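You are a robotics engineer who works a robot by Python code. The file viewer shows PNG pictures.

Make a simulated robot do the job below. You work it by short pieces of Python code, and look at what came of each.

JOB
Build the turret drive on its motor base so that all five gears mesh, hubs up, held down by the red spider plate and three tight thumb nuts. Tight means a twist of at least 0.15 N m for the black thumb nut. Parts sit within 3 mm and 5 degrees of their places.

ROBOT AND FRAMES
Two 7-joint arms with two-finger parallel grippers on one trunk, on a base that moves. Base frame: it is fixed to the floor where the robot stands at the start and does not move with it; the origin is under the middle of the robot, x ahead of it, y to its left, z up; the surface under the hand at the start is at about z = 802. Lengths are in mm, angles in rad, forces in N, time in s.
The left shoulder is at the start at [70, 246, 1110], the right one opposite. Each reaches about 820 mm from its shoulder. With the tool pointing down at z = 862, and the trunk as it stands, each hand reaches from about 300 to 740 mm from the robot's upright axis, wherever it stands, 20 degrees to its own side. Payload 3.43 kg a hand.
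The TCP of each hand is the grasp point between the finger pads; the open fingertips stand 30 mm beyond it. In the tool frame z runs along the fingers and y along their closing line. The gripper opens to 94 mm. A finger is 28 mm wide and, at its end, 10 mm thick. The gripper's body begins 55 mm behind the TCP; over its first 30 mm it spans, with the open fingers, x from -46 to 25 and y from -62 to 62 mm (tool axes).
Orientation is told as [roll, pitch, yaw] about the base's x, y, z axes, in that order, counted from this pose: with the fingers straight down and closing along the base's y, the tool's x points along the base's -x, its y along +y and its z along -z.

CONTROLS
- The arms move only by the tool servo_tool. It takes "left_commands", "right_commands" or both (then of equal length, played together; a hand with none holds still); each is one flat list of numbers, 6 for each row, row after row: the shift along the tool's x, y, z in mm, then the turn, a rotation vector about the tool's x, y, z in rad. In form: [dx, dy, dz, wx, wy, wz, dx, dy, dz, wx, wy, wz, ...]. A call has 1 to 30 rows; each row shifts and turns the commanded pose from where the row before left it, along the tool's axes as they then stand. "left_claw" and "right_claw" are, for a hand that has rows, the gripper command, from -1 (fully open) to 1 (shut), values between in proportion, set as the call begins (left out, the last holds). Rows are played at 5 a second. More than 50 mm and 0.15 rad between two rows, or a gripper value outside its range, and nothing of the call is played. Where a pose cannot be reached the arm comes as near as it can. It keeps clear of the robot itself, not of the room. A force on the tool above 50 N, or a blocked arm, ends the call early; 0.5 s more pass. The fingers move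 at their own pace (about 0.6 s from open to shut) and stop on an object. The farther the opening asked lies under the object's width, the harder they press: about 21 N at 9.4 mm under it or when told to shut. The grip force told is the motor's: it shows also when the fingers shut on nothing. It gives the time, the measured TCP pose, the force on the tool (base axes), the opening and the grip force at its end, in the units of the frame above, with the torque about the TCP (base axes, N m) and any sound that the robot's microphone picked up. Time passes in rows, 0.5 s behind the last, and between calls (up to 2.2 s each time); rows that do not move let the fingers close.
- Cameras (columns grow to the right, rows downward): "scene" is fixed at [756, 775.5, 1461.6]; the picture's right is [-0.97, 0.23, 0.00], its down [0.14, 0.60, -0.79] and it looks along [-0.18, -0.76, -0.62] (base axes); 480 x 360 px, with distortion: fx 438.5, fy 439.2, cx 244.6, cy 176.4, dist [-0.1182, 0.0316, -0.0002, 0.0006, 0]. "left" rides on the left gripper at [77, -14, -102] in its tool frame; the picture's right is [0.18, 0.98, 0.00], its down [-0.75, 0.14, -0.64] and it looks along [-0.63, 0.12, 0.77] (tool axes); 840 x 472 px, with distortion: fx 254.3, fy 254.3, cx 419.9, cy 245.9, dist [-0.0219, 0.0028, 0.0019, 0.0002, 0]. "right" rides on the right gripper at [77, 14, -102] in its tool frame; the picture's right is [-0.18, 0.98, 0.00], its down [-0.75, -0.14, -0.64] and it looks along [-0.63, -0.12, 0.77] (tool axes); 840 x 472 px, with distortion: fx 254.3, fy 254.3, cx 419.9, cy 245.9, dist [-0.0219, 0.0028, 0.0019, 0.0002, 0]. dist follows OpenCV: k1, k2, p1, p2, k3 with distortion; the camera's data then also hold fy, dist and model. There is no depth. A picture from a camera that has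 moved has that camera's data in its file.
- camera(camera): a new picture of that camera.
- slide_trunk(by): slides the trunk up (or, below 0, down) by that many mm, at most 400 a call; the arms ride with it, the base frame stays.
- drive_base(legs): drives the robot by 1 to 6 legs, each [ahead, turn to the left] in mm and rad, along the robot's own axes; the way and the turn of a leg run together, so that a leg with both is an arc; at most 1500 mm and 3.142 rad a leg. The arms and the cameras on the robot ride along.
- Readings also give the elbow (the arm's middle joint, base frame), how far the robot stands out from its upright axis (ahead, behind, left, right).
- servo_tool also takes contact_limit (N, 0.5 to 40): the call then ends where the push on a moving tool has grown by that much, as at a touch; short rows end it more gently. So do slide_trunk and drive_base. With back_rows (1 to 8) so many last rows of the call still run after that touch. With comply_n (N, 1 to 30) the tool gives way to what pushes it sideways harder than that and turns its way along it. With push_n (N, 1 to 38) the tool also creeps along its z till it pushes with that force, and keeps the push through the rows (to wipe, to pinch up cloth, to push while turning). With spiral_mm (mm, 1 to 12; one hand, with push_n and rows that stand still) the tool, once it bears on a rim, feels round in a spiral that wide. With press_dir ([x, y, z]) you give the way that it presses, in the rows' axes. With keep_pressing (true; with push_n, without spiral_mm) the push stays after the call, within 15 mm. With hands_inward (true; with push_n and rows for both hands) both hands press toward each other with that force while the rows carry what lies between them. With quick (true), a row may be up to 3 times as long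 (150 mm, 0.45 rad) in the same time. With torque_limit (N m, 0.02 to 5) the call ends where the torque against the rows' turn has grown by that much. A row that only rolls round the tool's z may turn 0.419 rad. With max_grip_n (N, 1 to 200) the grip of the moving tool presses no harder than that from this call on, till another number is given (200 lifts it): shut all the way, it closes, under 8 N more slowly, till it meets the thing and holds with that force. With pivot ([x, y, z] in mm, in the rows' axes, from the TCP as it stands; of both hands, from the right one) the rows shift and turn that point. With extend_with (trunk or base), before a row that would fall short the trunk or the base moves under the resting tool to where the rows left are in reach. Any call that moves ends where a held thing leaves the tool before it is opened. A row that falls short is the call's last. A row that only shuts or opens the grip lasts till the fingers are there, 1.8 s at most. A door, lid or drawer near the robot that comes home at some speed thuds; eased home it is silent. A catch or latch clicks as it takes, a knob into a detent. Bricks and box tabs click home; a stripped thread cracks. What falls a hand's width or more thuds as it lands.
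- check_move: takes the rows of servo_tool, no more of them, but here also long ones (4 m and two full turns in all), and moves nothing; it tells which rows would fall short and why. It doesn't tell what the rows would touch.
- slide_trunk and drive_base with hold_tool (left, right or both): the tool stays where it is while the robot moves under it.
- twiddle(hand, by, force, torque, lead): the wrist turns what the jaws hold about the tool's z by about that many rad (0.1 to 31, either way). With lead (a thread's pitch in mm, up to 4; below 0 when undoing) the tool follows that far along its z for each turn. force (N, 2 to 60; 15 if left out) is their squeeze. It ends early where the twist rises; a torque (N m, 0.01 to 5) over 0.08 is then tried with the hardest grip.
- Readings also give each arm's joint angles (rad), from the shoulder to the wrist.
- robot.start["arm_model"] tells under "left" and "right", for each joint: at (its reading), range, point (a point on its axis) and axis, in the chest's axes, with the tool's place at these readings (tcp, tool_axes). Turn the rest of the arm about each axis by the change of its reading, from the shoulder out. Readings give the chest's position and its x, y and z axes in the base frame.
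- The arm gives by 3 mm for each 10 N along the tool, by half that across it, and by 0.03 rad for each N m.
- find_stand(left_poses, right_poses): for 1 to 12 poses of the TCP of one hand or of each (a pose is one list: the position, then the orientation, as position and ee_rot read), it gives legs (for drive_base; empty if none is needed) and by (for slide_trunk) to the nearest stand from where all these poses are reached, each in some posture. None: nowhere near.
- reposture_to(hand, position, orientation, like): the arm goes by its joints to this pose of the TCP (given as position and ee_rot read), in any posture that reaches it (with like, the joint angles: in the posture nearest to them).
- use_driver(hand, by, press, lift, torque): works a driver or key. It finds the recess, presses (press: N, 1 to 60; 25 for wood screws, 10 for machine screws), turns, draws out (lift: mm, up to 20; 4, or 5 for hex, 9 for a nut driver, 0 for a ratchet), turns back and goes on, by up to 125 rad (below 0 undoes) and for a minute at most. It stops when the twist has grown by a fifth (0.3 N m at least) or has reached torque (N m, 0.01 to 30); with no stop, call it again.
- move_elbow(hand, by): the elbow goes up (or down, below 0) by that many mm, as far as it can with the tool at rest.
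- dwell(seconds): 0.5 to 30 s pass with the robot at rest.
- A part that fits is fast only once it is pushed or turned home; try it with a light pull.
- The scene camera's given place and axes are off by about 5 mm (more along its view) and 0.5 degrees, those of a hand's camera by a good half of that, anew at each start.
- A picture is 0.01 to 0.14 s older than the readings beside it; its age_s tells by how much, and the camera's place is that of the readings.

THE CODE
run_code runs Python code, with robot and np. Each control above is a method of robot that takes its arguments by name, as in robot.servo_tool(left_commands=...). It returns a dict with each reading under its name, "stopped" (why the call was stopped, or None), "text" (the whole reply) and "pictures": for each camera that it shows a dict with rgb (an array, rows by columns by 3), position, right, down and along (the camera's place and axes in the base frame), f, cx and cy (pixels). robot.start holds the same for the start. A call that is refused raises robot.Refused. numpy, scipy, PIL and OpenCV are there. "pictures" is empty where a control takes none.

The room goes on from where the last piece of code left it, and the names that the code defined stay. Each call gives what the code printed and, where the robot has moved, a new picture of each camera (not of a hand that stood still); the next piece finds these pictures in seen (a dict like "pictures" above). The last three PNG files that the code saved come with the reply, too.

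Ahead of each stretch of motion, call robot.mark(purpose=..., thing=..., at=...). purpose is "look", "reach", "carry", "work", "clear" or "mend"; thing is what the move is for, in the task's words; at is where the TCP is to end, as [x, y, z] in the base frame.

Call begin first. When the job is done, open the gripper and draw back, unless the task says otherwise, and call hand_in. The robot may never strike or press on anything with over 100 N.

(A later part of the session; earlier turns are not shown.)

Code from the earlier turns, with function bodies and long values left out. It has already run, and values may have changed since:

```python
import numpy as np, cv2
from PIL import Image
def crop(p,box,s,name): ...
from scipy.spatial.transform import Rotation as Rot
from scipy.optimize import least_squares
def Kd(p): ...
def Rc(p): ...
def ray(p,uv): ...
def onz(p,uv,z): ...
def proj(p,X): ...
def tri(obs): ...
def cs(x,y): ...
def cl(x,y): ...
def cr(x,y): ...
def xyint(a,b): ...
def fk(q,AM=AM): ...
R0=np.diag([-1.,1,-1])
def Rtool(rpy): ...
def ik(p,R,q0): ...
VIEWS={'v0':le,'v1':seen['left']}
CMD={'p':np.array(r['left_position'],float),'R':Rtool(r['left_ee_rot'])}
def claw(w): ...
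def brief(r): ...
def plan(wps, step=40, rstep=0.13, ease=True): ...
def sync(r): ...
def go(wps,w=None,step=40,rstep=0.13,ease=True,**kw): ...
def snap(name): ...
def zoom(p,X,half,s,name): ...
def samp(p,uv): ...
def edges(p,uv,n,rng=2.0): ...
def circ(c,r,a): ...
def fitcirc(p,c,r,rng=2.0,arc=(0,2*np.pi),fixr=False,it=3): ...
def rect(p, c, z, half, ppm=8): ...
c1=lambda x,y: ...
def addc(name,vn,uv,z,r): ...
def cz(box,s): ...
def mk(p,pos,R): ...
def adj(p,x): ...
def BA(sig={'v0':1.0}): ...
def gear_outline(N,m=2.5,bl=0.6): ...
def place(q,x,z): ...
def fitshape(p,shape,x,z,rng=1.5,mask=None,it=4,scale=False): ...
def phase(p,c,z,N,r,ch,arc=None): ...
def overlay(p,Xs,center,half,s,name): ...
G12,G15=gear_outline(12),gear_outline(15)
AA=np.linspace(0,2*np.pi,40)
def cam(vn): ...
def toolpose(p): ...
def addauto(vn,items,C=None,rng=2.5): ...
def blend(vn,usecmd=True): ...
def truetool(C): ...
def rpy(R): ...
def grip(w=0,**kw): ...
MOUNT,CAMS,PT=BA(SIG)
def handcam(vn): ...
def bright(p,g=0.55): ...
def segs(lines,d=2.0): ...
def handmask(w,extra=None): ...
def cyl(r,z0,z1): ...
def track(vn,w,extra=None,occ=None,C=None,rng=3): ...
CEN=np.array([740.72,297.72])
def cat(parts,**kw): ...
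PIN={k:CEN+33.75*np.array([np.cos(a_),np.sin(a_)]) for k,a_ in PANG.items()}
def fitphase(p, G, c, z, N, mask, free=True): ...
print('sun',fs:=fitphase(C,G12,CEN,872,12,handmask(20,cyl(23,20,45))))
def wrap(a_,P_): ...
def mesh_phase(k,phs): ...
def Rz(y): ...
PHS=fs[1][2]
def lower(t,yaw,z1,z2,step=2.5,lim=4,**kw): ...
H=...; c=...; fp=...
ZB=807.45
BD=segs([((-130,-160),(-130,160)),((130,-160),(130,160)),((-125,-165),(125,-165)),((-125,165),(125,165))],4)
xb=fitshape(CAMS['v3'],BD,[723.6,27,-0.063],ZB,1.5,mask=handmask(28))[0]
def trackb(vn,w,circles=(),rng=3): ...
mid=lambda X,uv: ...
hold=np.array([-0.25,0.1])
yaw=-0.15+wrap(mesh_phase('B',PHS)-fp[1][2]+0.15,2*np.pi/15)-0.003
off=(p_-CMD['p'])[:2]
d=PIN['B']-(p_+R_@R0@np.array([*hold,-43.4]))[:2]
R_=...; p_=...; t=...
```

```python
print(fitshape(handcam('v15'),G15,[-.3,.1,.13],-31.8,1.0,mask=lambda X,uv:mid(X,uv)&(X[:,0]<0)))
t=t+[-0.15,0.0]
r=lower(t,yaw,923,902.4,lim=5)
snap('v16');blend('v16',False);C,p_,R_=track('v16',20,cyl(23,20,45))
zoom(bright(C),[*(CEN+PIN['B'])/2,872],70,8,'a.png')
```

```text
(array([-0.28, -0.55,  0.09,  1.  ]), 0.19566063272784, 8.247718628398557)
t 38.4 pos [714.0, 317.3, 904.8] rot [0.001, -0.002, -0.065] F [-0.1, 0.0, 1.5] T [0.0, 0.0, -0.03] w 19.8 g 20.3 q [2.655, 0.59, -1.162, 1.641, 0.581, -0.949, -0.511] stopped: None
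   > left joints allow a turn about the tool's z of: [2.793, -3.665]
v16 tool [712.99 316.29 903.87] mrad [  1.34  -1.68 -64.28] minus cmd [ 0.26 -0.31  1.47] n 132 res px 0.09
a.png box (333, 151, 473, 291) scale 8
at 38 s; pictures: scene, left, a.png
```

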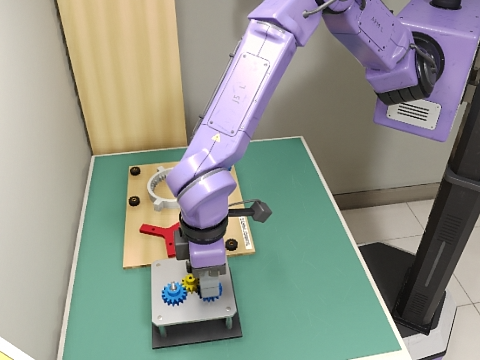

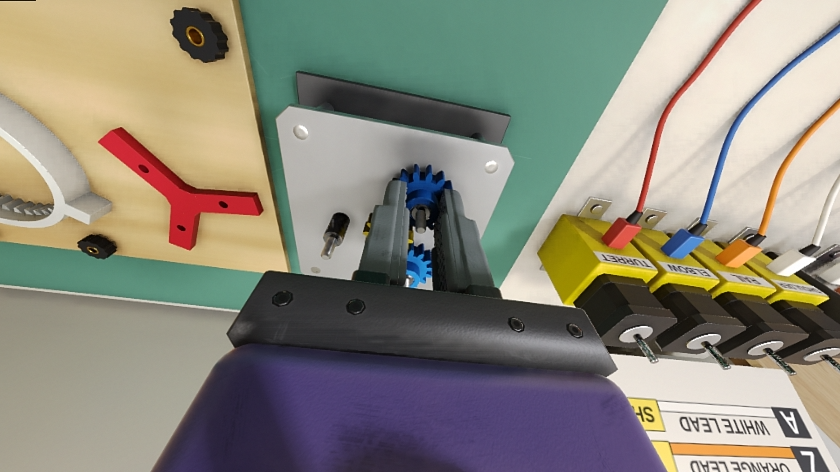

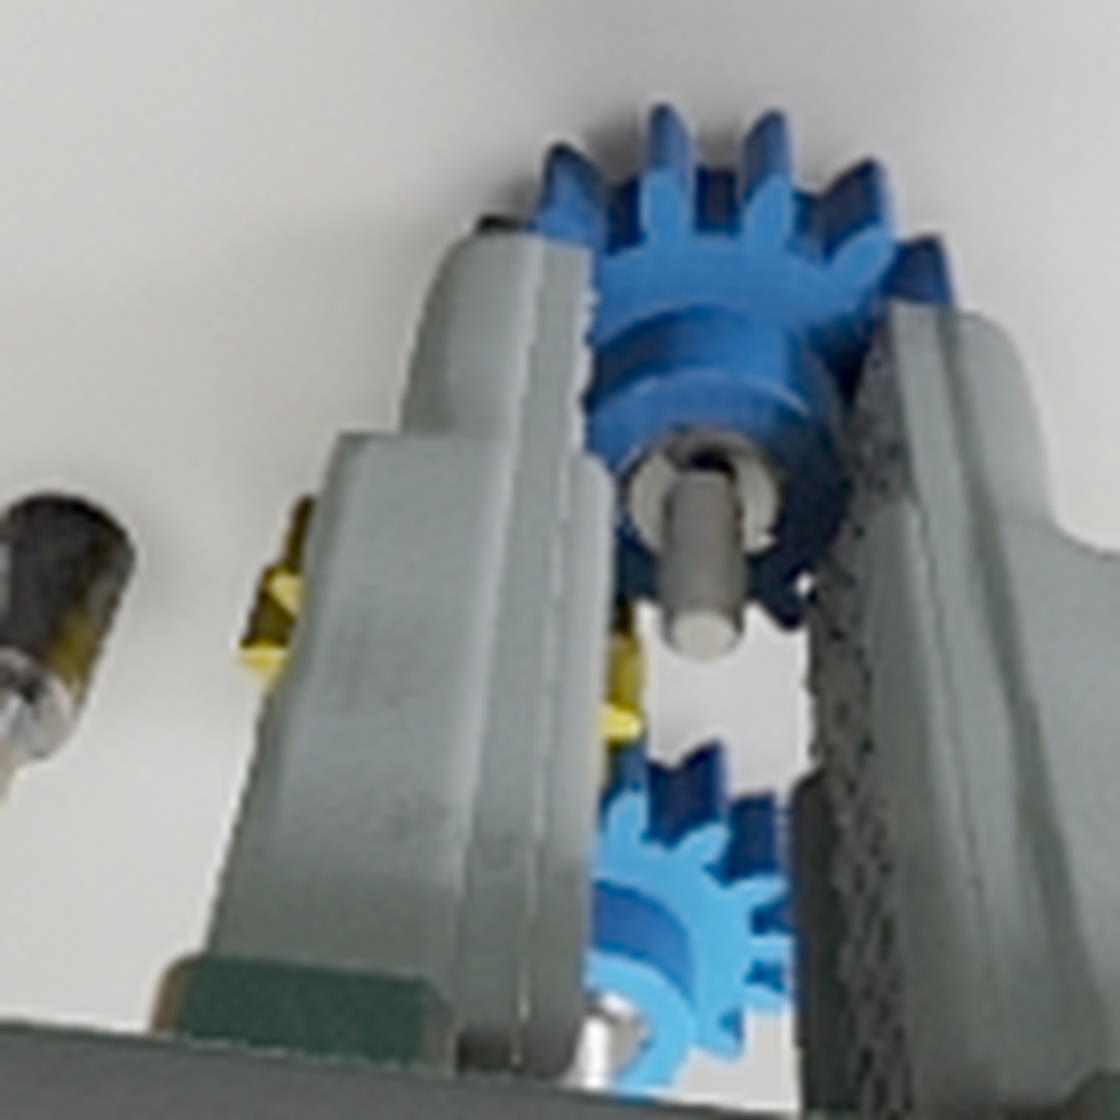

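```python
robot.mark(purpose="clear",thing="blue planet gear",at=[*t,942])
grip(27)
r=go([([*t,942],yaw)],step=25)
wps=[([695,250,950],-0.12),([628,-40,915],-0.55),([614.4,-83,878],-0.6),([614.4,-83,850.8],-0.6)]
ck=robot.check_move(left_commands=plan(wps)[0])['text'];print(ck)
if ck.startswith('every'):
  robot.mark(purpose="reach",thing="blue planet gear",at=[615.1,-81.7,851.3])
  r=go(wps,w=34,step=40)
  snap('v17');blend('v17');Cb,pb,Rb=trackb('v17',34,[('b1',6.25)]);hb=R0@Rb.T@(PT['b1']-pb);print(hb)
  if np.abs(hb[:2]).max()<2.5 and abs(hb[2]+21.5)<1.5:
    grip(0)
    robot.mark(purpose="carry",thing="blue planet gear",at=[*PIN['A'],904])
    r=go([([617,-76,895],-0.6),([650,30,945],-0.8),([720,215,958],-1.15),([PIN['A'][0]-0.7,PIN['A'][1]-0.3,949],-1.2)],step=44)
    snap('v18');blend('v18');C,p_,R_=track('v18',20,cyl(23,20,45))
    H=handcam('v18');c=fitcirc(bright(H),[hb[0],0,hb[2]],6.2,2);print(c)
    print('planet',fp:=fitphase(H,G15,c[0],hb[2]-10,15,mid))
    overlay(bright(C),[place(G12[0],fs[1],872),p_+place(G15[0],[*c[0][:2],fp[0]],hb[2]-10)@(R_@R0).T],[*(CEN+PIN['A'])/2,885],90,7,'a.png')
```

```text
t 39.0 pos [713.9, 317.2, 904.4] rot [0.001, -0.004, -0.065] F [-0.7, -1.0, 2.1] T [-0.01, 0.0, -0.01] w 26.9 g 0.0 q [2.655, 0.59, -1.161, 1.641, 0.581, -0.948, -0.513] stopped: None
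   > left joints allow a turn about the tool's z of: [2.793, -3.665]
t 40.2 pos [713.2, 317.6, 942.8] rot [0.001, -0.004, -0.065] F [-0.2, 0.1, -0.4] T [-0.01, -0.02, 0.02] w 27.2 g 0.0 q [2.704, 0.52, -1.203, 1.641, 0.588, -1.044, -0.469] stopped: None
   > left joints allow a turn about the tool's z of: [2.793, -3.665]
every row is in reach
t 43.5 pos [615.7, -84.3, 851.9] rot [-0.001, 0.001, -0.596] F [-0.8, 1.1, 2.9] T [0.0, 0.04, 0.0] w 34.1 g 0.1 q [2.471, -0.098, -0.302, 2.051, 0.698, -0.607, -0.349] stopped: None
   > left joints allow a turn about the tool's z of: [4.189, -1.396]
v17 tool [615.27 -83.57 851.73] mrad [  -1.57   -2.22 -594.36] n 141 res px 0.1
[ -1.18   1.48 -21.74]
t 44.0 pos [616.0, -84.5, 852.1] rot [0.003, -0.004, -0.597] F [0.1, 0.5, 4.1] T [0.08, -0.04, -0.01] w 20.1 g 20.5 q [2.471, -0.101, -0.302, 2.051, 0.696, -0.606, -0.347] stopped: None
   > left joints allow a turn about the tool's z of: [4.189, -1.396]
t 46.9 pos [735.6, 263.1, 949.8] rot [0.001, 0.007, -1.202] F [-0.5, 0.2, -0.3] T [0.03, -0.02, -0.02] w 20.1 g 21.4 q [2.728, 0.49, -1.052, 1.634, 0.447, -1.047, -1.382] stopped: None
   > left joints allow a turn about the tool's z of: [1.745, -4.712]
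v18 tool [736.18 263.33 949.58] mrad [    0.58     3.67 -1198.98] minus cmd [-1.63 -0.41  0.58] n 144 res px 0.08
(array([ -1.55,   0.21, -21.74]), np.float64(6.147645738296418), 0.12333702394408429)
planet (np.float64(0.1), array([-1.49,  0.15,  0.1 ]), np.float64(3.17))
a.png (348, 72, 528, 252) 7
at 47 s; pictures: scene, left, a.png
```

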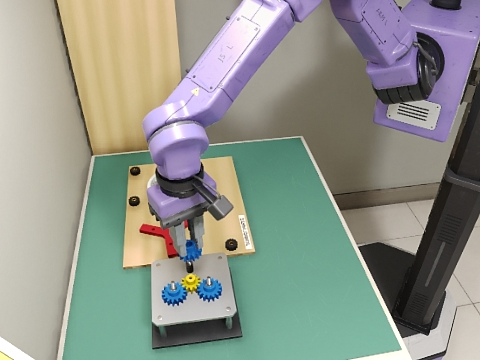

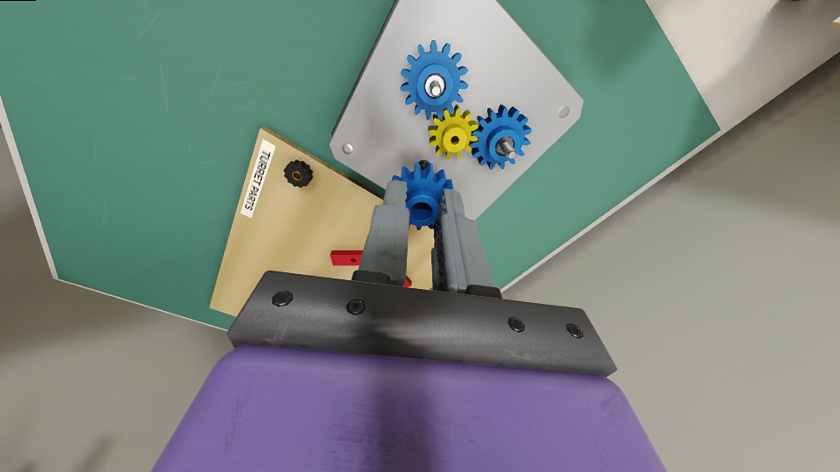

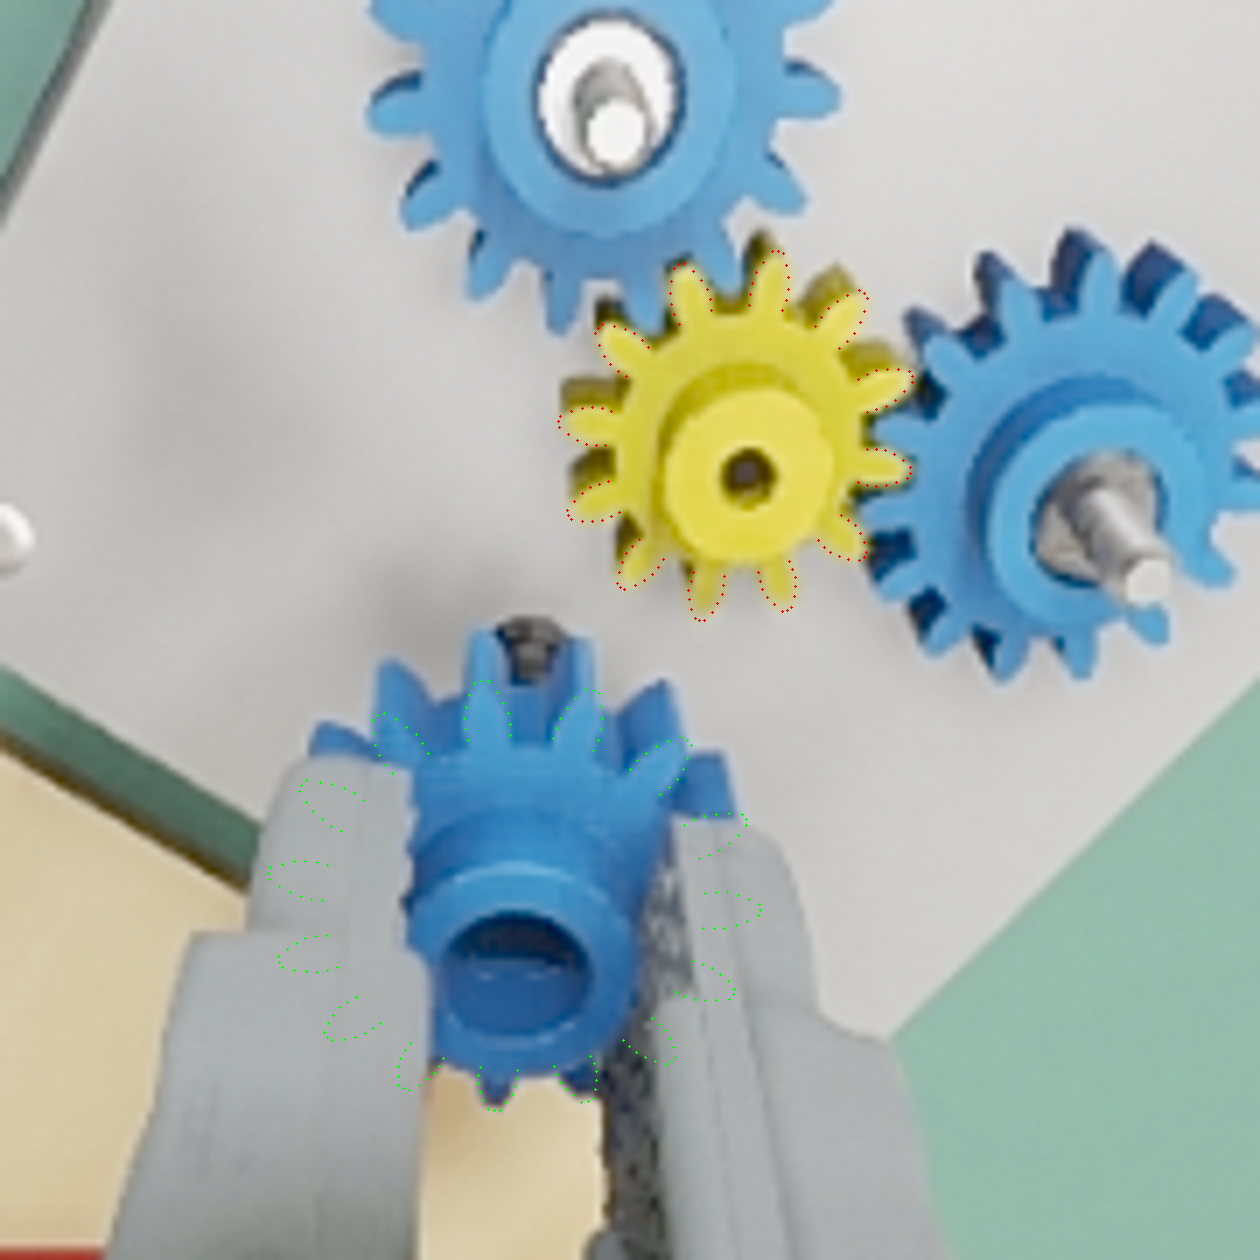

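```python
m=handmask(20,cyl(23,20,45))
fs=fitphase(C,G12,CEN,872,12,m);PHS=fs[1][2];print('sun',fs,PHS)
PHP={}
for k in 'BC':
    f_=fitphase(C,G15,PIN[k],872,15,m);PHP[k]=f_[1][2];print(k,f_,f_[1][2],mesh_phase(k,PHS)%(2*np.pi/15))
    print('stud',fitcirc(C,[*PIN[k],898.2],2.3,1.5))
hold=np.array([-1.5,0.15]);yaw=-1.25+wrap(mesh_phase('A',PHS)-fp[1][2]+1.25,2*np.pi/15);print(yaw)
off=0.5*(p_-CMD['p'])[:2]
t=PIN['A']-Rz(yaw)@hold-off
r=go([([*t,943],yaw),([*t,928.5],yaw)],step=12)
snap('v19');blend('v19');C,p_,R_=track('v19',20,cyl(23,20,45))
d=PIN['A']-(p_+R_@R0@np.array([*hold,-43.7]))[:2];print('off',d)
if np.linalg.norm(d)<1.8:
    t=t+d
    r=lower(t,yaw,927.3,902.8,lim=5)
    snap('v20');blend('v20',False);C,p_,R_=track('v20',20,cyl(23,20,45))
    zoom(bright(C),[*(CEN+PIN['A'])/2,872],90,6,'a.png')
```

```text
sun (np.float64(0.41000000000000003), array([740.95, 298.01,   0.42]), np.float64(2.25)) 0.4168521700220562
B (np.float64(0.07), array([712.79, 316.52,   0.07]), np.float64(2.53)) 0.06961265152305005 0.07230731507103688
stud (array([712.72, 316.43, 898.2 ]), np.float64(2.0963873295744966), 0.13253607657757588)
C (np.float64(0.08), array([771.1 , 312.59,   0.08]), np.float64(2.79)) 0.07999965376336139 0.07230731507103672
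stud (array([771.37, 312.76, 898.2 ]), np.float64(2.0150117906015557), 0.08118938118202855)
-1.2876838401051678
t 48.0 pos [740.5, 264.2, 928.3] rot [0.001, -0.003, -1.288] F [-0.3, 0.4, 0.3] T [0.01, -0.01, 0.0] w 20.1 g 21.5 q [2.724, 0.543, -1.026, 1.628, 0.407, -0.993, -1.47] stopped: None
   > left joints allow a turn about the tool's z of: [1.745, -4.887]
v19 tool [739.43 263.77 929.13] mrad [    2.61    -3.01 -1286.08] minus cmd [-0.18  1.01  0.63] n 138 res px 0.1
off [-0.78 -1.12]
t 50.6 pos [741.4, 262.9, 903.6] rot [0.001, -0.002, -1.288] F [-0.8, 0.9, 0.1] T [0.04, -0.01, 0.02] w 20.1 g 20.8 q [2.69, 0.585, -1.0, 1.63, 0.389, -0.927, -1.489] stopped: None
   > left joints allow a turn about the tool's z of: [1.745, -4.887]
v20 tool [740.63 262.85 901.91] mrad [    1.52    -2.52 -1285.1 ] minus cmd [ 1.81  1.21 -0.89] n 93 res px 0.09
a.png box (343, 90, 523, 270) scale 6
at 51 s; pictures: scene, left, a.png
```

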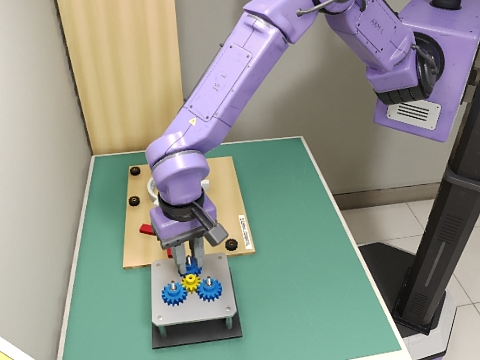

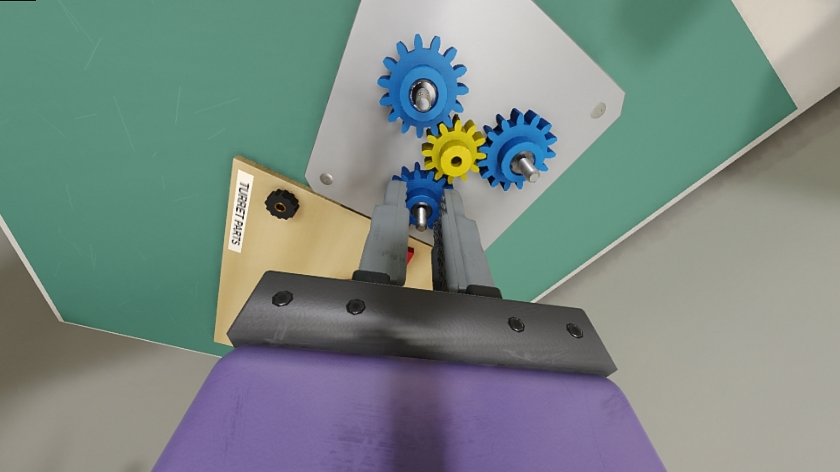

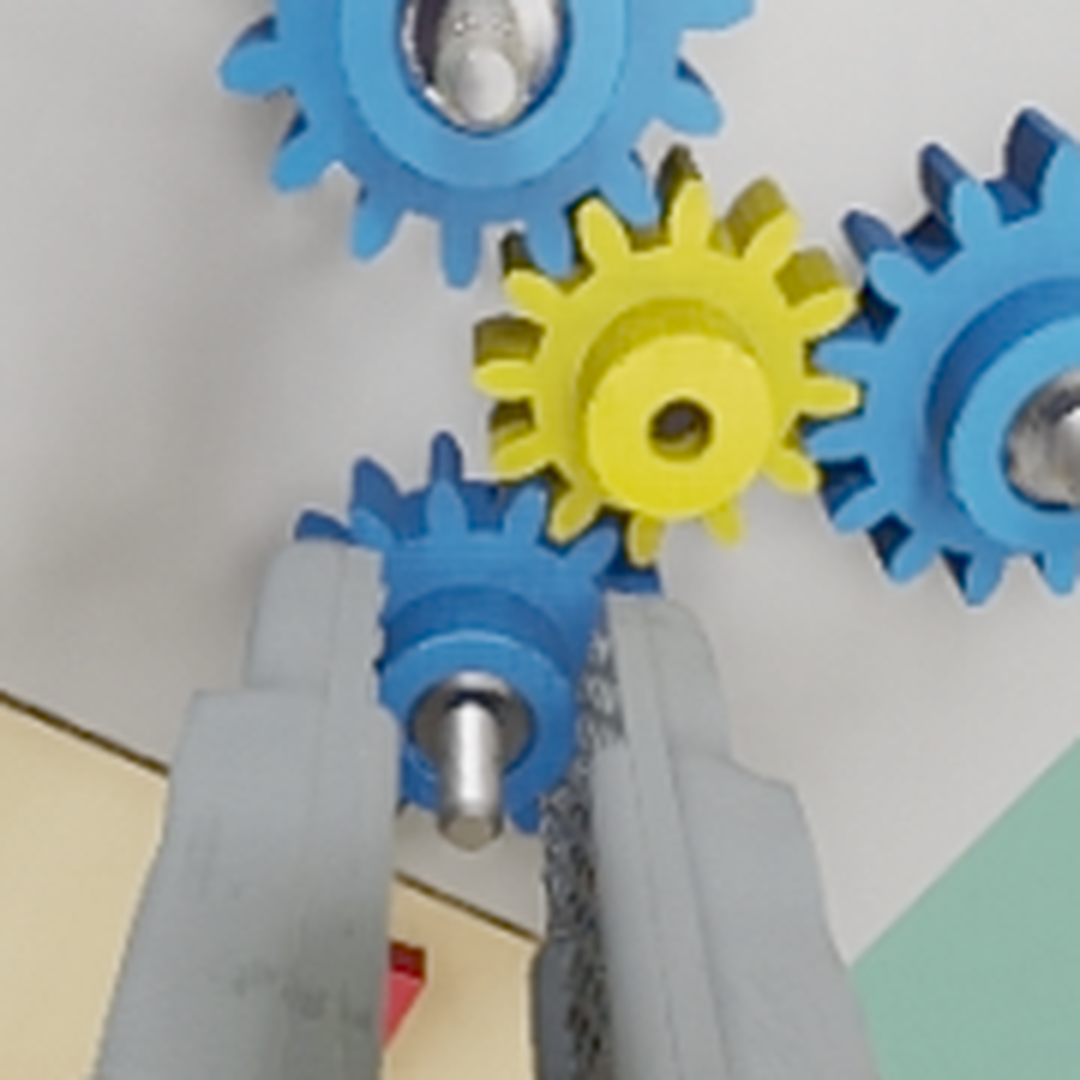

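```python
C1=CAMS['v1']
for z in (827.5,829.5):
    print(z,[onz(C1,c1(*xy),z)[:2] for xy in [(497,336),(553,315),(882,644),(861,693),(420,872),(389,849)]])
    c0=np.mean([onz(C1,c1(*xy),z) for xy in [(497,336),(553,315),(882,644),(861,693),(420,872),(389,849)]],0);print(c0)
    for vn in ('v1','v0','sc'): print(vn,fitcirc(CAMS[vn],c0,62,1.5),fitcirc(CAMS[vn],c0,56,1.5))
Image.fromarray(np.hstack([rect(C1,c0,829.5,85,5),rect(C1,c0,819.5,85,5)])).save('a.png')
Image.fromarray(np.hstack([rect(CAMS['v8'],c0,819.5,85,5),rect(CAMS['v17'],c0,819.5,85,5)])).save('b.png')
crop(VIEWS['v17'],(440,130,800,350),4,'c.png')
```

```text
827.5 [array([659.32, -19.21]), array([662.55,  -6.25]), array([781.86,  42.92]), array([792.32,  34.79]), array([774.74, -93.54]), array([762.87, -98.33])]
[738.94 -23.27 827.5 ]
v1 (array([739.18, -23.44, 827.5 ]), np.float64(62.804558015861495), 0.07820081055381183) (array([739.29, -23.21, 827.5 ]), np.float64(55.736082342438245), 0.09895355423804264)
v0 (array([740.44, -25.72, 827.5 ]), np.float64(62.812040515529446), 0.12617301833926517) (array([740.75, -25.76, 827.5 ]), np.float64(55.742173138316566), 0.15196401091532205)
sc (array([738.4 , -25.82, 827.5 ]), np.float64(62.62825280788879), 0.11685027654724008) (array([738.49, -26.  , 827.5 ]), np.float64(55.59978980261008), 0.10472951768607225)
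829.5 [array([658.94, -19.5 ]), array([662.14,  -6.61]), array([780.81,  42.29]), array([791.21,  34.21]), array([773.72, -93.43]), array([761.92, -98.19])]
[738.13 -23.54 829.5 ]
v1 (array([738.36, -23.71, 829.5 ]), np.float64(62.461269647647036), 0.08212769155094843) (array([738.47, -23.47, 829.5 ]), np.float64(55.43359539196583), 0.1007947346245529)
v0 (array([738.62, -23.86, 829.5 ]), np.float64(62.451589190489635), 0.12441883124918734) (array([738.92, -23.9 , 829.5 ]), np.float64(55.451205781026914), 0.14496683736189786)
sc (array([738.45, -23.34, 829.5 ]), np.float64(62.43572331179611), 0.1158147137386913) (array([738.57, -23.52, 829.5 ]), np.float64(55.39894451263433), 0.10333628980483556)
at 51 s; pictures: a.png, b.png, c.png
```

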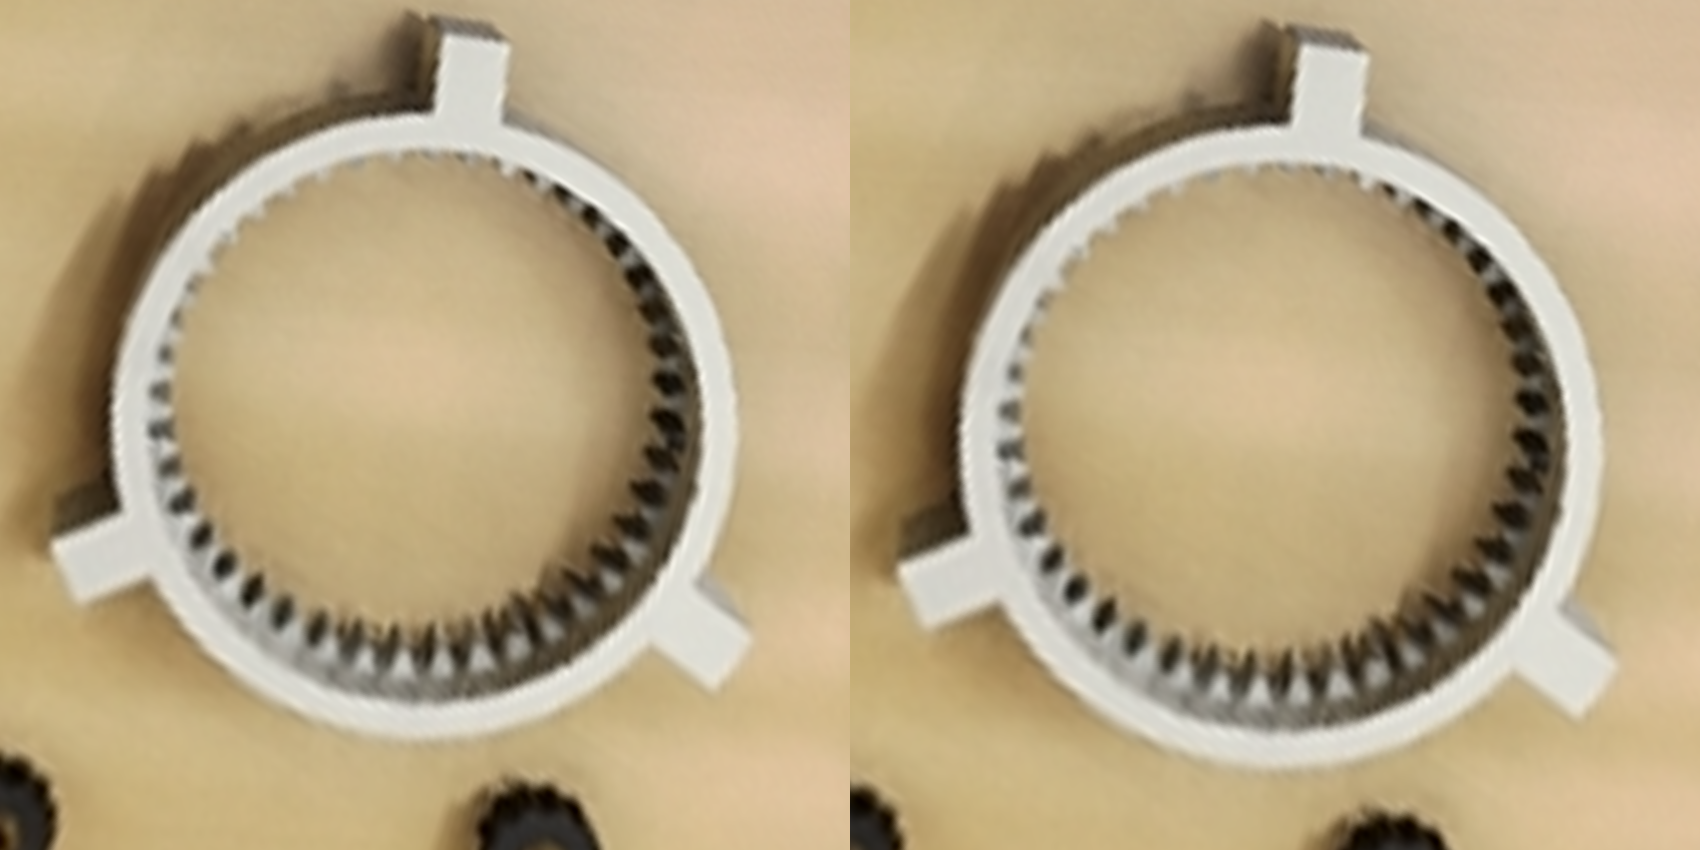

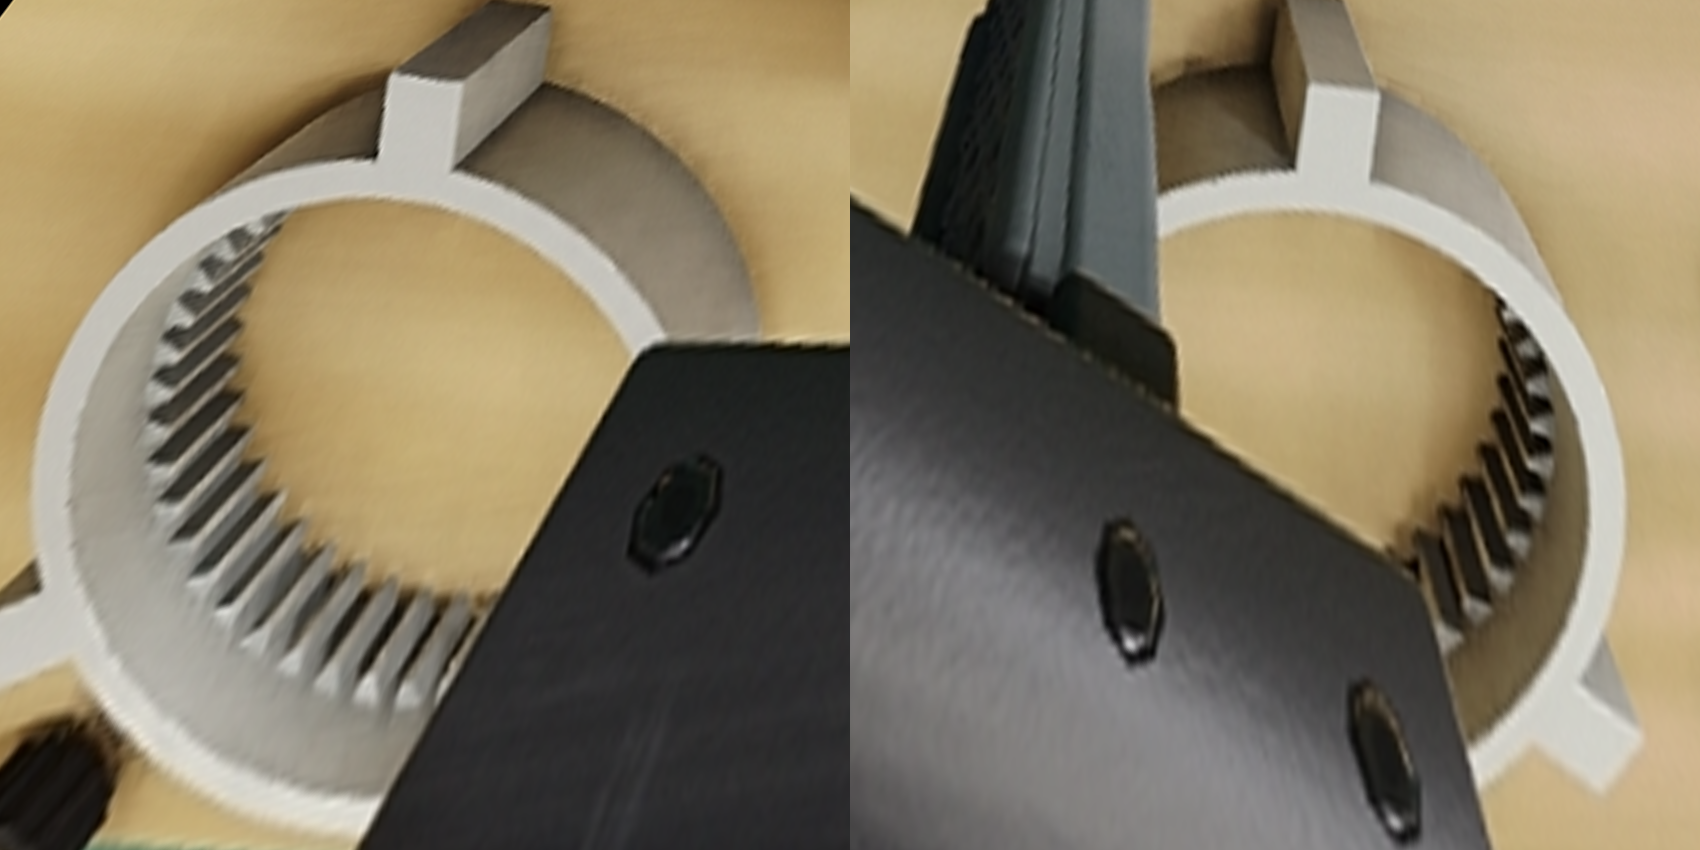

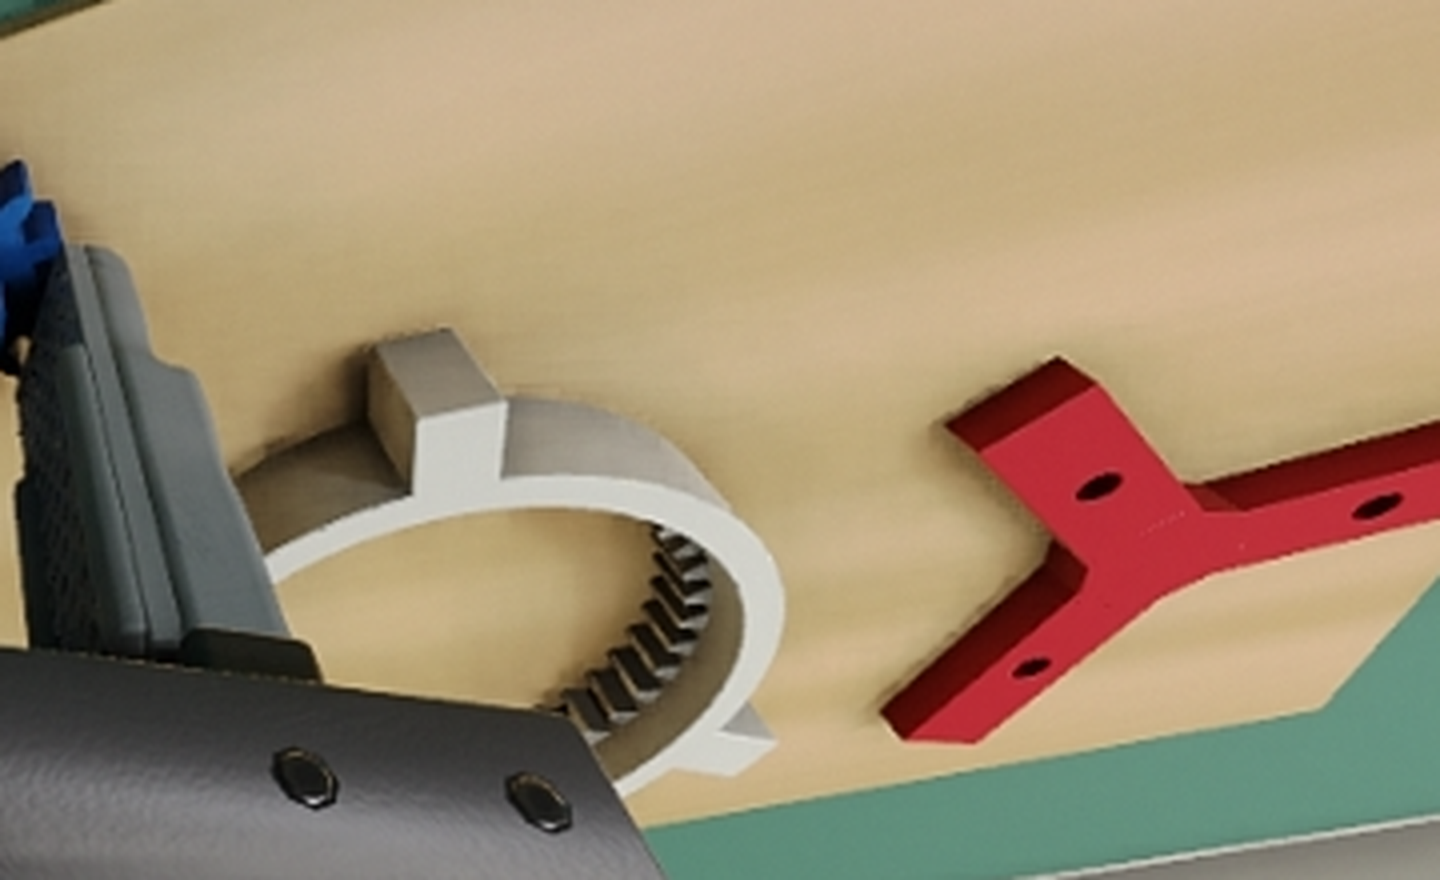

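```python
def ringshape():
    q=[];t_=[]
    a_=np.linspace(0,2*np.pi,120,endpoint=False)
    q.append(55.5*np.c_[np.cos(a_),np.sin(a_)]);t_.append(np.c_[-np.sin(a_),np.cos(a_)])
    a_=a_[np.abs(wrap(a_,2*np.pi/3))>0.14]
    q.append(62.45*np.c_[np.cos(a_),np.sin(a_)]);t_.append(np.c_[-np.sin(a_),np.cos(a_)])
    ql,tl=segs([((64,-6.85),(77.5,-6.85)),((64,6.85),(77.5,6.85)),((78.5,-6),(78.5,6))],1.5)
    for k in range(3): q.append(ql@Rz(k*2*np.pi/3).T);t_.append(tl@Rz(k*2*np.pi/3).T)
    return np.vstack(q),np.vstack(t_)
RG=ringshape()
for vn,w in (('v1',94),('v0',94),('v8',33),('v17',34),('v13',20)):
    x,e,g=fitshape(CAMS[vn],RG,[738.45,-23.65,np.radians(52.2)],829.7,1.5,mask=handmask(w));print(vn,x,np.degrees(x[2]),e)
    if vn=='v1': xr=x
for rr in (52,53,54):
    ph,amp=phase(C1,xr,819.7,42,rr,(1,1,1),arc=[(-1.3,1.0)]);print(rr,np.degrees(wrap(ph-xr[2],2*np.pi/42)),amp)
def ringteeth(off):
    ql,tl=segs([((50.3,-.8),(55,-2.5)),((50.3,.8),(55,2.5))],1.0)
    return np.vstack([ql@Rz(off+k*2*np.pi/42).T for k in range(42)]),np.vstack([tl@Rz(off+k*2*np.pi/42).T for k in range(42)])
x8=fitshape(CAMS['v8'],RG,xr,829.7,1.5,mask=handmask(33))[0]
off=wrap(ph-xr[2],2*np.pi/42);off=0 if abs(off)<np.pi/84 else np.pi/42
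RT=ringteeth(off);print(off)
overlay(CAMS['v8'],[place(RG[0],x8,829.7),place(RT[0],x8,819.7)],[760,-50,822],75,8,'a.png')
overlay(C1,[place(RG[0],xr,829.7),place(RT[0],xr,819.7)],[738,-23,822],62,10,'b.png')
```

```text
v1 [738.32 -23.65   0.91   1.  ] 52.31950448790439 0.09750275659559338
v0 [738.56 -23.63   0.91   1.  ] 52.3925809979398 0.09122004906708914
v8 [738.57 -23.76   0.91   1.  ] 52.295656663609314 0.10085095929623315
v17 [738.72 -23.15   0.92   1.  ] 52.47948947146189 0.09437711425346249
v13 [738.07 -23.87   0.91   1.  ] 52.397586912404485 0.09874458016122933
52 -4.0862222823781655 98.74471696814388
53 -4.05244773104916 95.94659171781495
54 -4.01324574391574 75.70535220697337
0.07479982508547127
a.png (110, 218, 260, 368) 8
b.png (446, 64, 570, 188) 10
at 51 s; pictures: a.png, b.png
```

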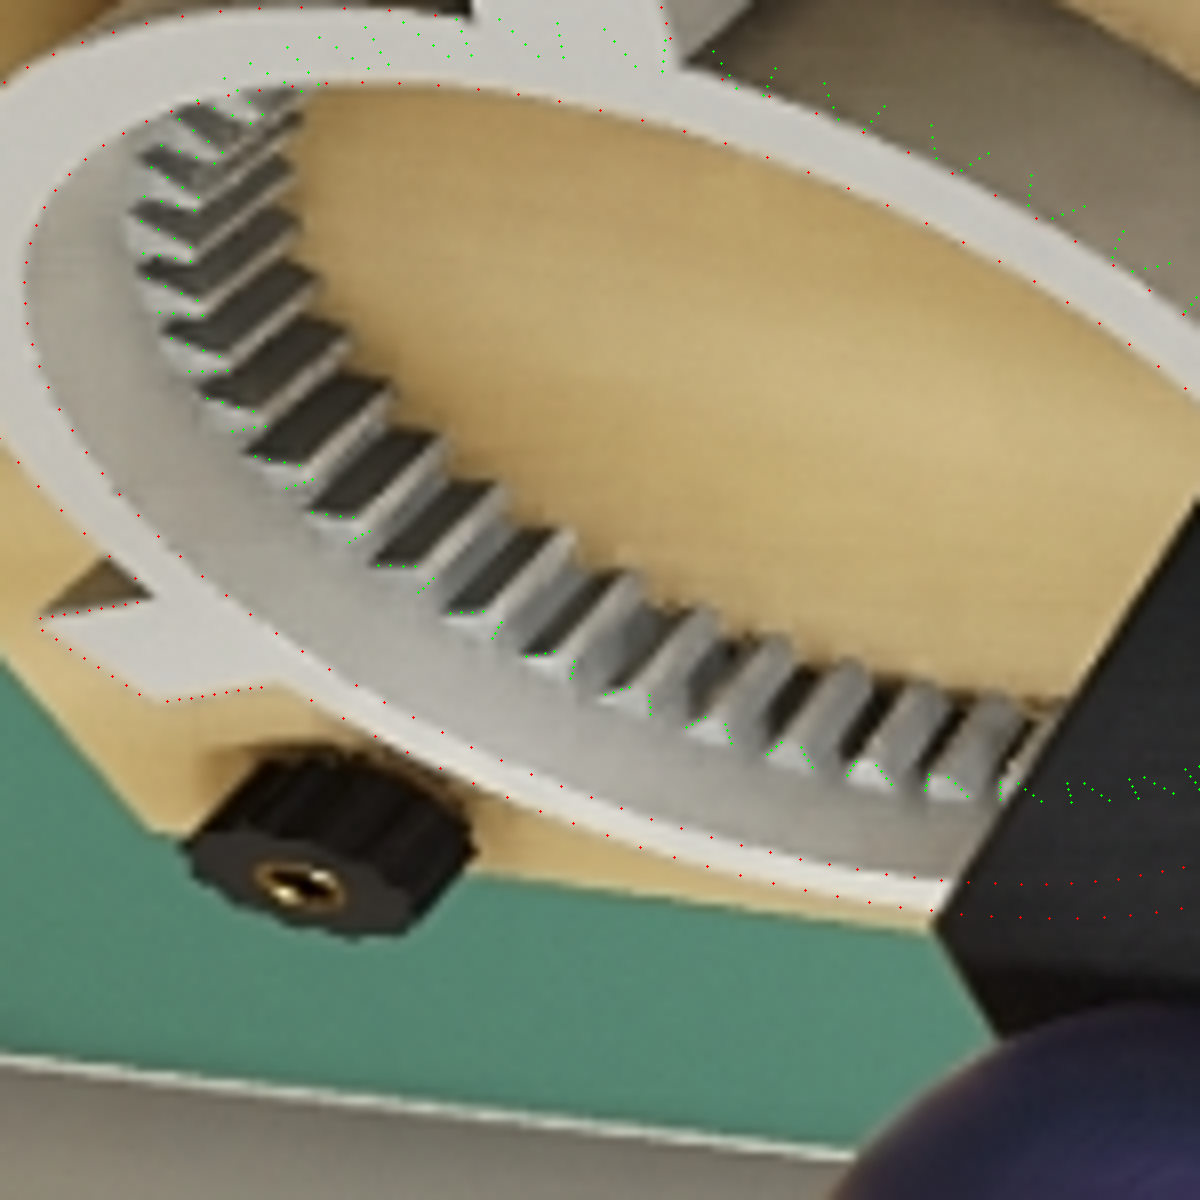

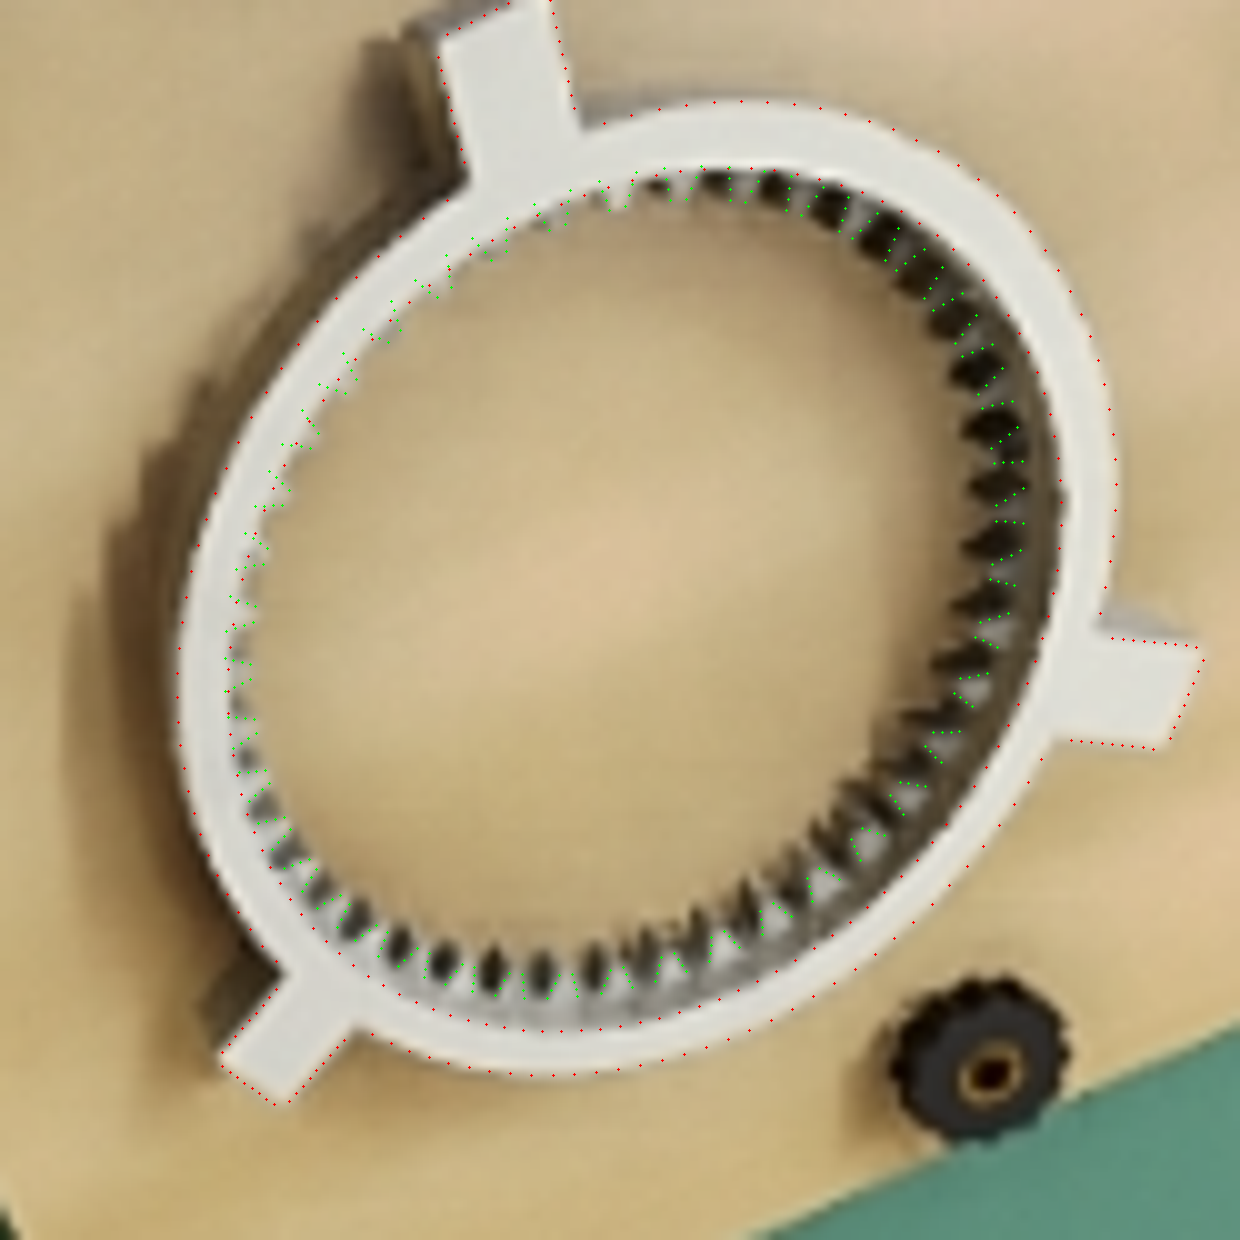

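```python
xr=np.array([738.45,-23.65,np.radians(52.35)]);ZR=829.7
robot.mark(purpose="clear",thing="blue planet gear",at=[*t,942])
grip(27)
r=go([([*t,942],yaw)],step=25)
snap('v21');blend('v21');C,p_,R_=track('v21',27)
m=handmask(27);fs=fitphase(C,G12,CEN,872,12,m);PHS=fs[1][2];print('sun',fs,PHS)
for k in 'ABC':
    f_=fitphase(C,G15,PIN[k],872,15,m);PHP[k]=f_[1][2];print(k,f_,f_[1][2])
g=xr[:2]+66.1*np.array([np.cos(xr[2]),np.sin(xr[2])]);yg=xr[2]-np.pi/2;gc=g-[0.6,0.3]
robot.mark(purpose="reach",thing="white ring gear",at=[*g,851])
r=go([([748,210,945],-1.1),([773,60,905],yg-0.05),([*gc,876],yg),([*gc,850.4],yg)],w=38,step=36)
snap('v22');blend('v22');Cb,pb,Rb=trackb('v22',38,[('sp1',3.5),('sp2',3.5)])
x=fitshape(Cb,RG,xr,ZR,2,mask=handmask(38))[0];print(x,'ring in hand',R0@Rb.T@(np.array([*x[:2],ZR])-pb),x[2]-rpy(Rb)[2])
```

```text
t 51.3 pos [741.4, 262.8, 903.4] rot [-0.002, 0.0, -1.289] F [-0.6, -0.5, 0.1] T [0.03, 0.0, 0.01] w 26.9 g 0.1 q [2.684, 0.586, -0.998, 1.625, 0.389, -0.935, -1.484] stopped: None
   > left joints allow a turn about the tool's z of: [1.745, -4.887]
t 52.5 pos [738.2, 262.6, 941.9] rot [0.0, 0.0, -1.289] F [0.0, 0.3, -0.7] T [0.02, 0.04, 0.01] w 27.1 g 0.0 q [2.749, 0.518, -1.037, 1.634, 0.401, -1.028, -1.447] stopped: None
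   > left joints allow a turn about the tool's z of: [1.745, -4.712]
v21 tool [737.51 262.75 942.63] mrad [   -0.69    -0.1  -1286.4 ] minus cmd [-1.31  1.11  0.63] n 151 res px 0.08
sun (np.float64(0.41000000000000003), array([741.01, 297.92,   0.42]), np.float64(2.41)) 0.41561856067842096
A (np.float64(0.08), array([738.91, 264.07,   0.08]), np.float64(2.02)) 0.08078871201285086
B (np.float64(0.07), array([712.78, 316.51,   0.07]), np.float64(2.72)) 0.06802599275678683
C (np.float64(0.08), array([771.16, 312.54,   0.08]), np.float64(2.82)) 0.07931836906481882
t 54.9 pos [777.2, 28.2, 851.8] rot [0.003, 0.002, -0.656] F [0.6, 0.2, -0.2] T [0.01, 0.02, 0.01] w 38.1 g 0.0 q [2.227, 0.229, -0.607, 1.534, 0.737, -0.911, -0.581] stopped: None
   > left joints allow a turn about the tool's z of: [3.491, -3.665]
v22 tool [776.15  28.13 851.12] mrad [   4.96   -0.67 -655.21] n 165 res px 0.11
[738.39 -23.75   0.91   1.  ] ring in hand [  1.65 -64.25 -21.11] 1.5675802872810953
at 55 s; pictures: scene, left
```

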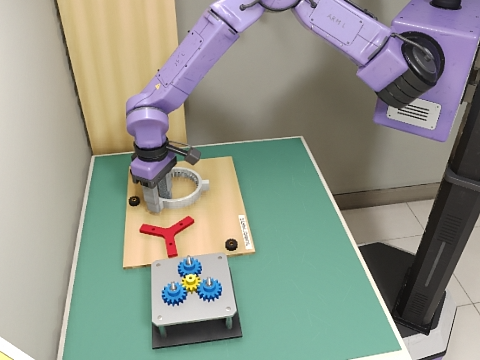

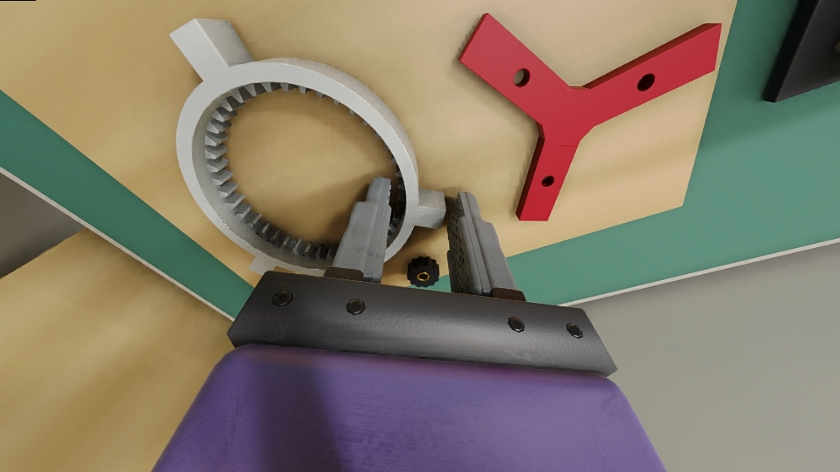

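```python
gc2=gc+Rz(yg)@np.array([1.65,1.85])
r=go([([*gc2,850.4],yg)],w=0,step=1.3,ease=False)
def fit6(H,shape,x0,z0,mask,rng=4,x=None):
    q,t_=shape;x=np.array([x0[0],x0[1],z0,0,0,x0[2]*1000.]) if x is None else np.array(x,float)
    Q=np.c_[q,np.zeros(len(q))];T_=np.c_[t_,np.zeros(len(q))]
    pl=lambda Q,x:Q@Rot.from_euler('zxy',[x[5]/1000,x[3]/1000,x[4]/1000]).as_matrix().T+x[:3]
    for k in range(6):
        X=pl(Q,x);uv=proj(H,X);tg=proj(H,pl(Q+.05*T_,x))-uv;n=np.c_[tg[:,1],-tg[:,0]];n/=np.linalg.norm(n,axis=1)[:,None]
        e,g=edges(H,uv,n,rng if k<2 else 2 if k<4 else 1);g=g*mask(X,uv)
        w=np.clip(g/np.percentile(g[g>0],50),0,1)
        s=least_squares(lambda y:w*((proj(H,pl(Q,y))-e)*n).sum(1),x,loss='cauchy',f_scale=1 if k<2 else .3);x=s.x
    print('fit6',x,'res',round(float(np.median(np.abs(s.fun[w>.5]))),2));return x,pl(Q,x)
snap('v23');blend('v23');xh,X=fit6(handcam('v23'),RG,[0,-66.1,np.pi/2],-21.3,handmask(24))
robot.mark(purpose="carry",thing="white ring gear",at=[745,364,904])
r=go([([*gc2,880],yg),([gc2[0]-2,gc2[1]+15,925],yg+0.05)],step=25)
snap('v24');blend('v24');H=handcam('v24');xh,X=fit6(H,RG,None,None,handmask(24),x=xh)
overlay(H,[X],[0,-60,-21],150,4,'a.png')
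```

```text
t 55.8 pos [780.3, 28.8, 852.0] rot [-0.003, -0.001, -0.657] F [-1.1, -0.5, 2.4] T [-0.24, 0.02, -0.06] w 24.1 g 21.3 q [2.224, 0.239, -0.606, 1.518, 0.737, -0.923, -0.578] stopped: None
   > left joints allow a turn about the tool's z of: [3.491, -3.665]
fit6 [   0.16  -66.2   -22.08    1.03   -1.66 1551.88] res 0.11
t 57.3 pos [780.1, 43.1, 924.4] rot [0.004, 0.0, -0.606] F [-0.4, 0.0, -1.3] T [0.04, -0.03, 0.01] w 24.1 g 21.4 q [2.372, 0.178, -0.703, 1.56, 0.747, -1.075, -0.489] stopped: None
   > left joints allow a turn about the tool's z of: [3.665, -3.665]
fit6 [   0.14  -66.21  -22.06   -0.57   -2.46 1551.28] res 0.16
a.png (163, 47, 463, 347) 4
at 57 s; pictures: scene, left, a.png
```

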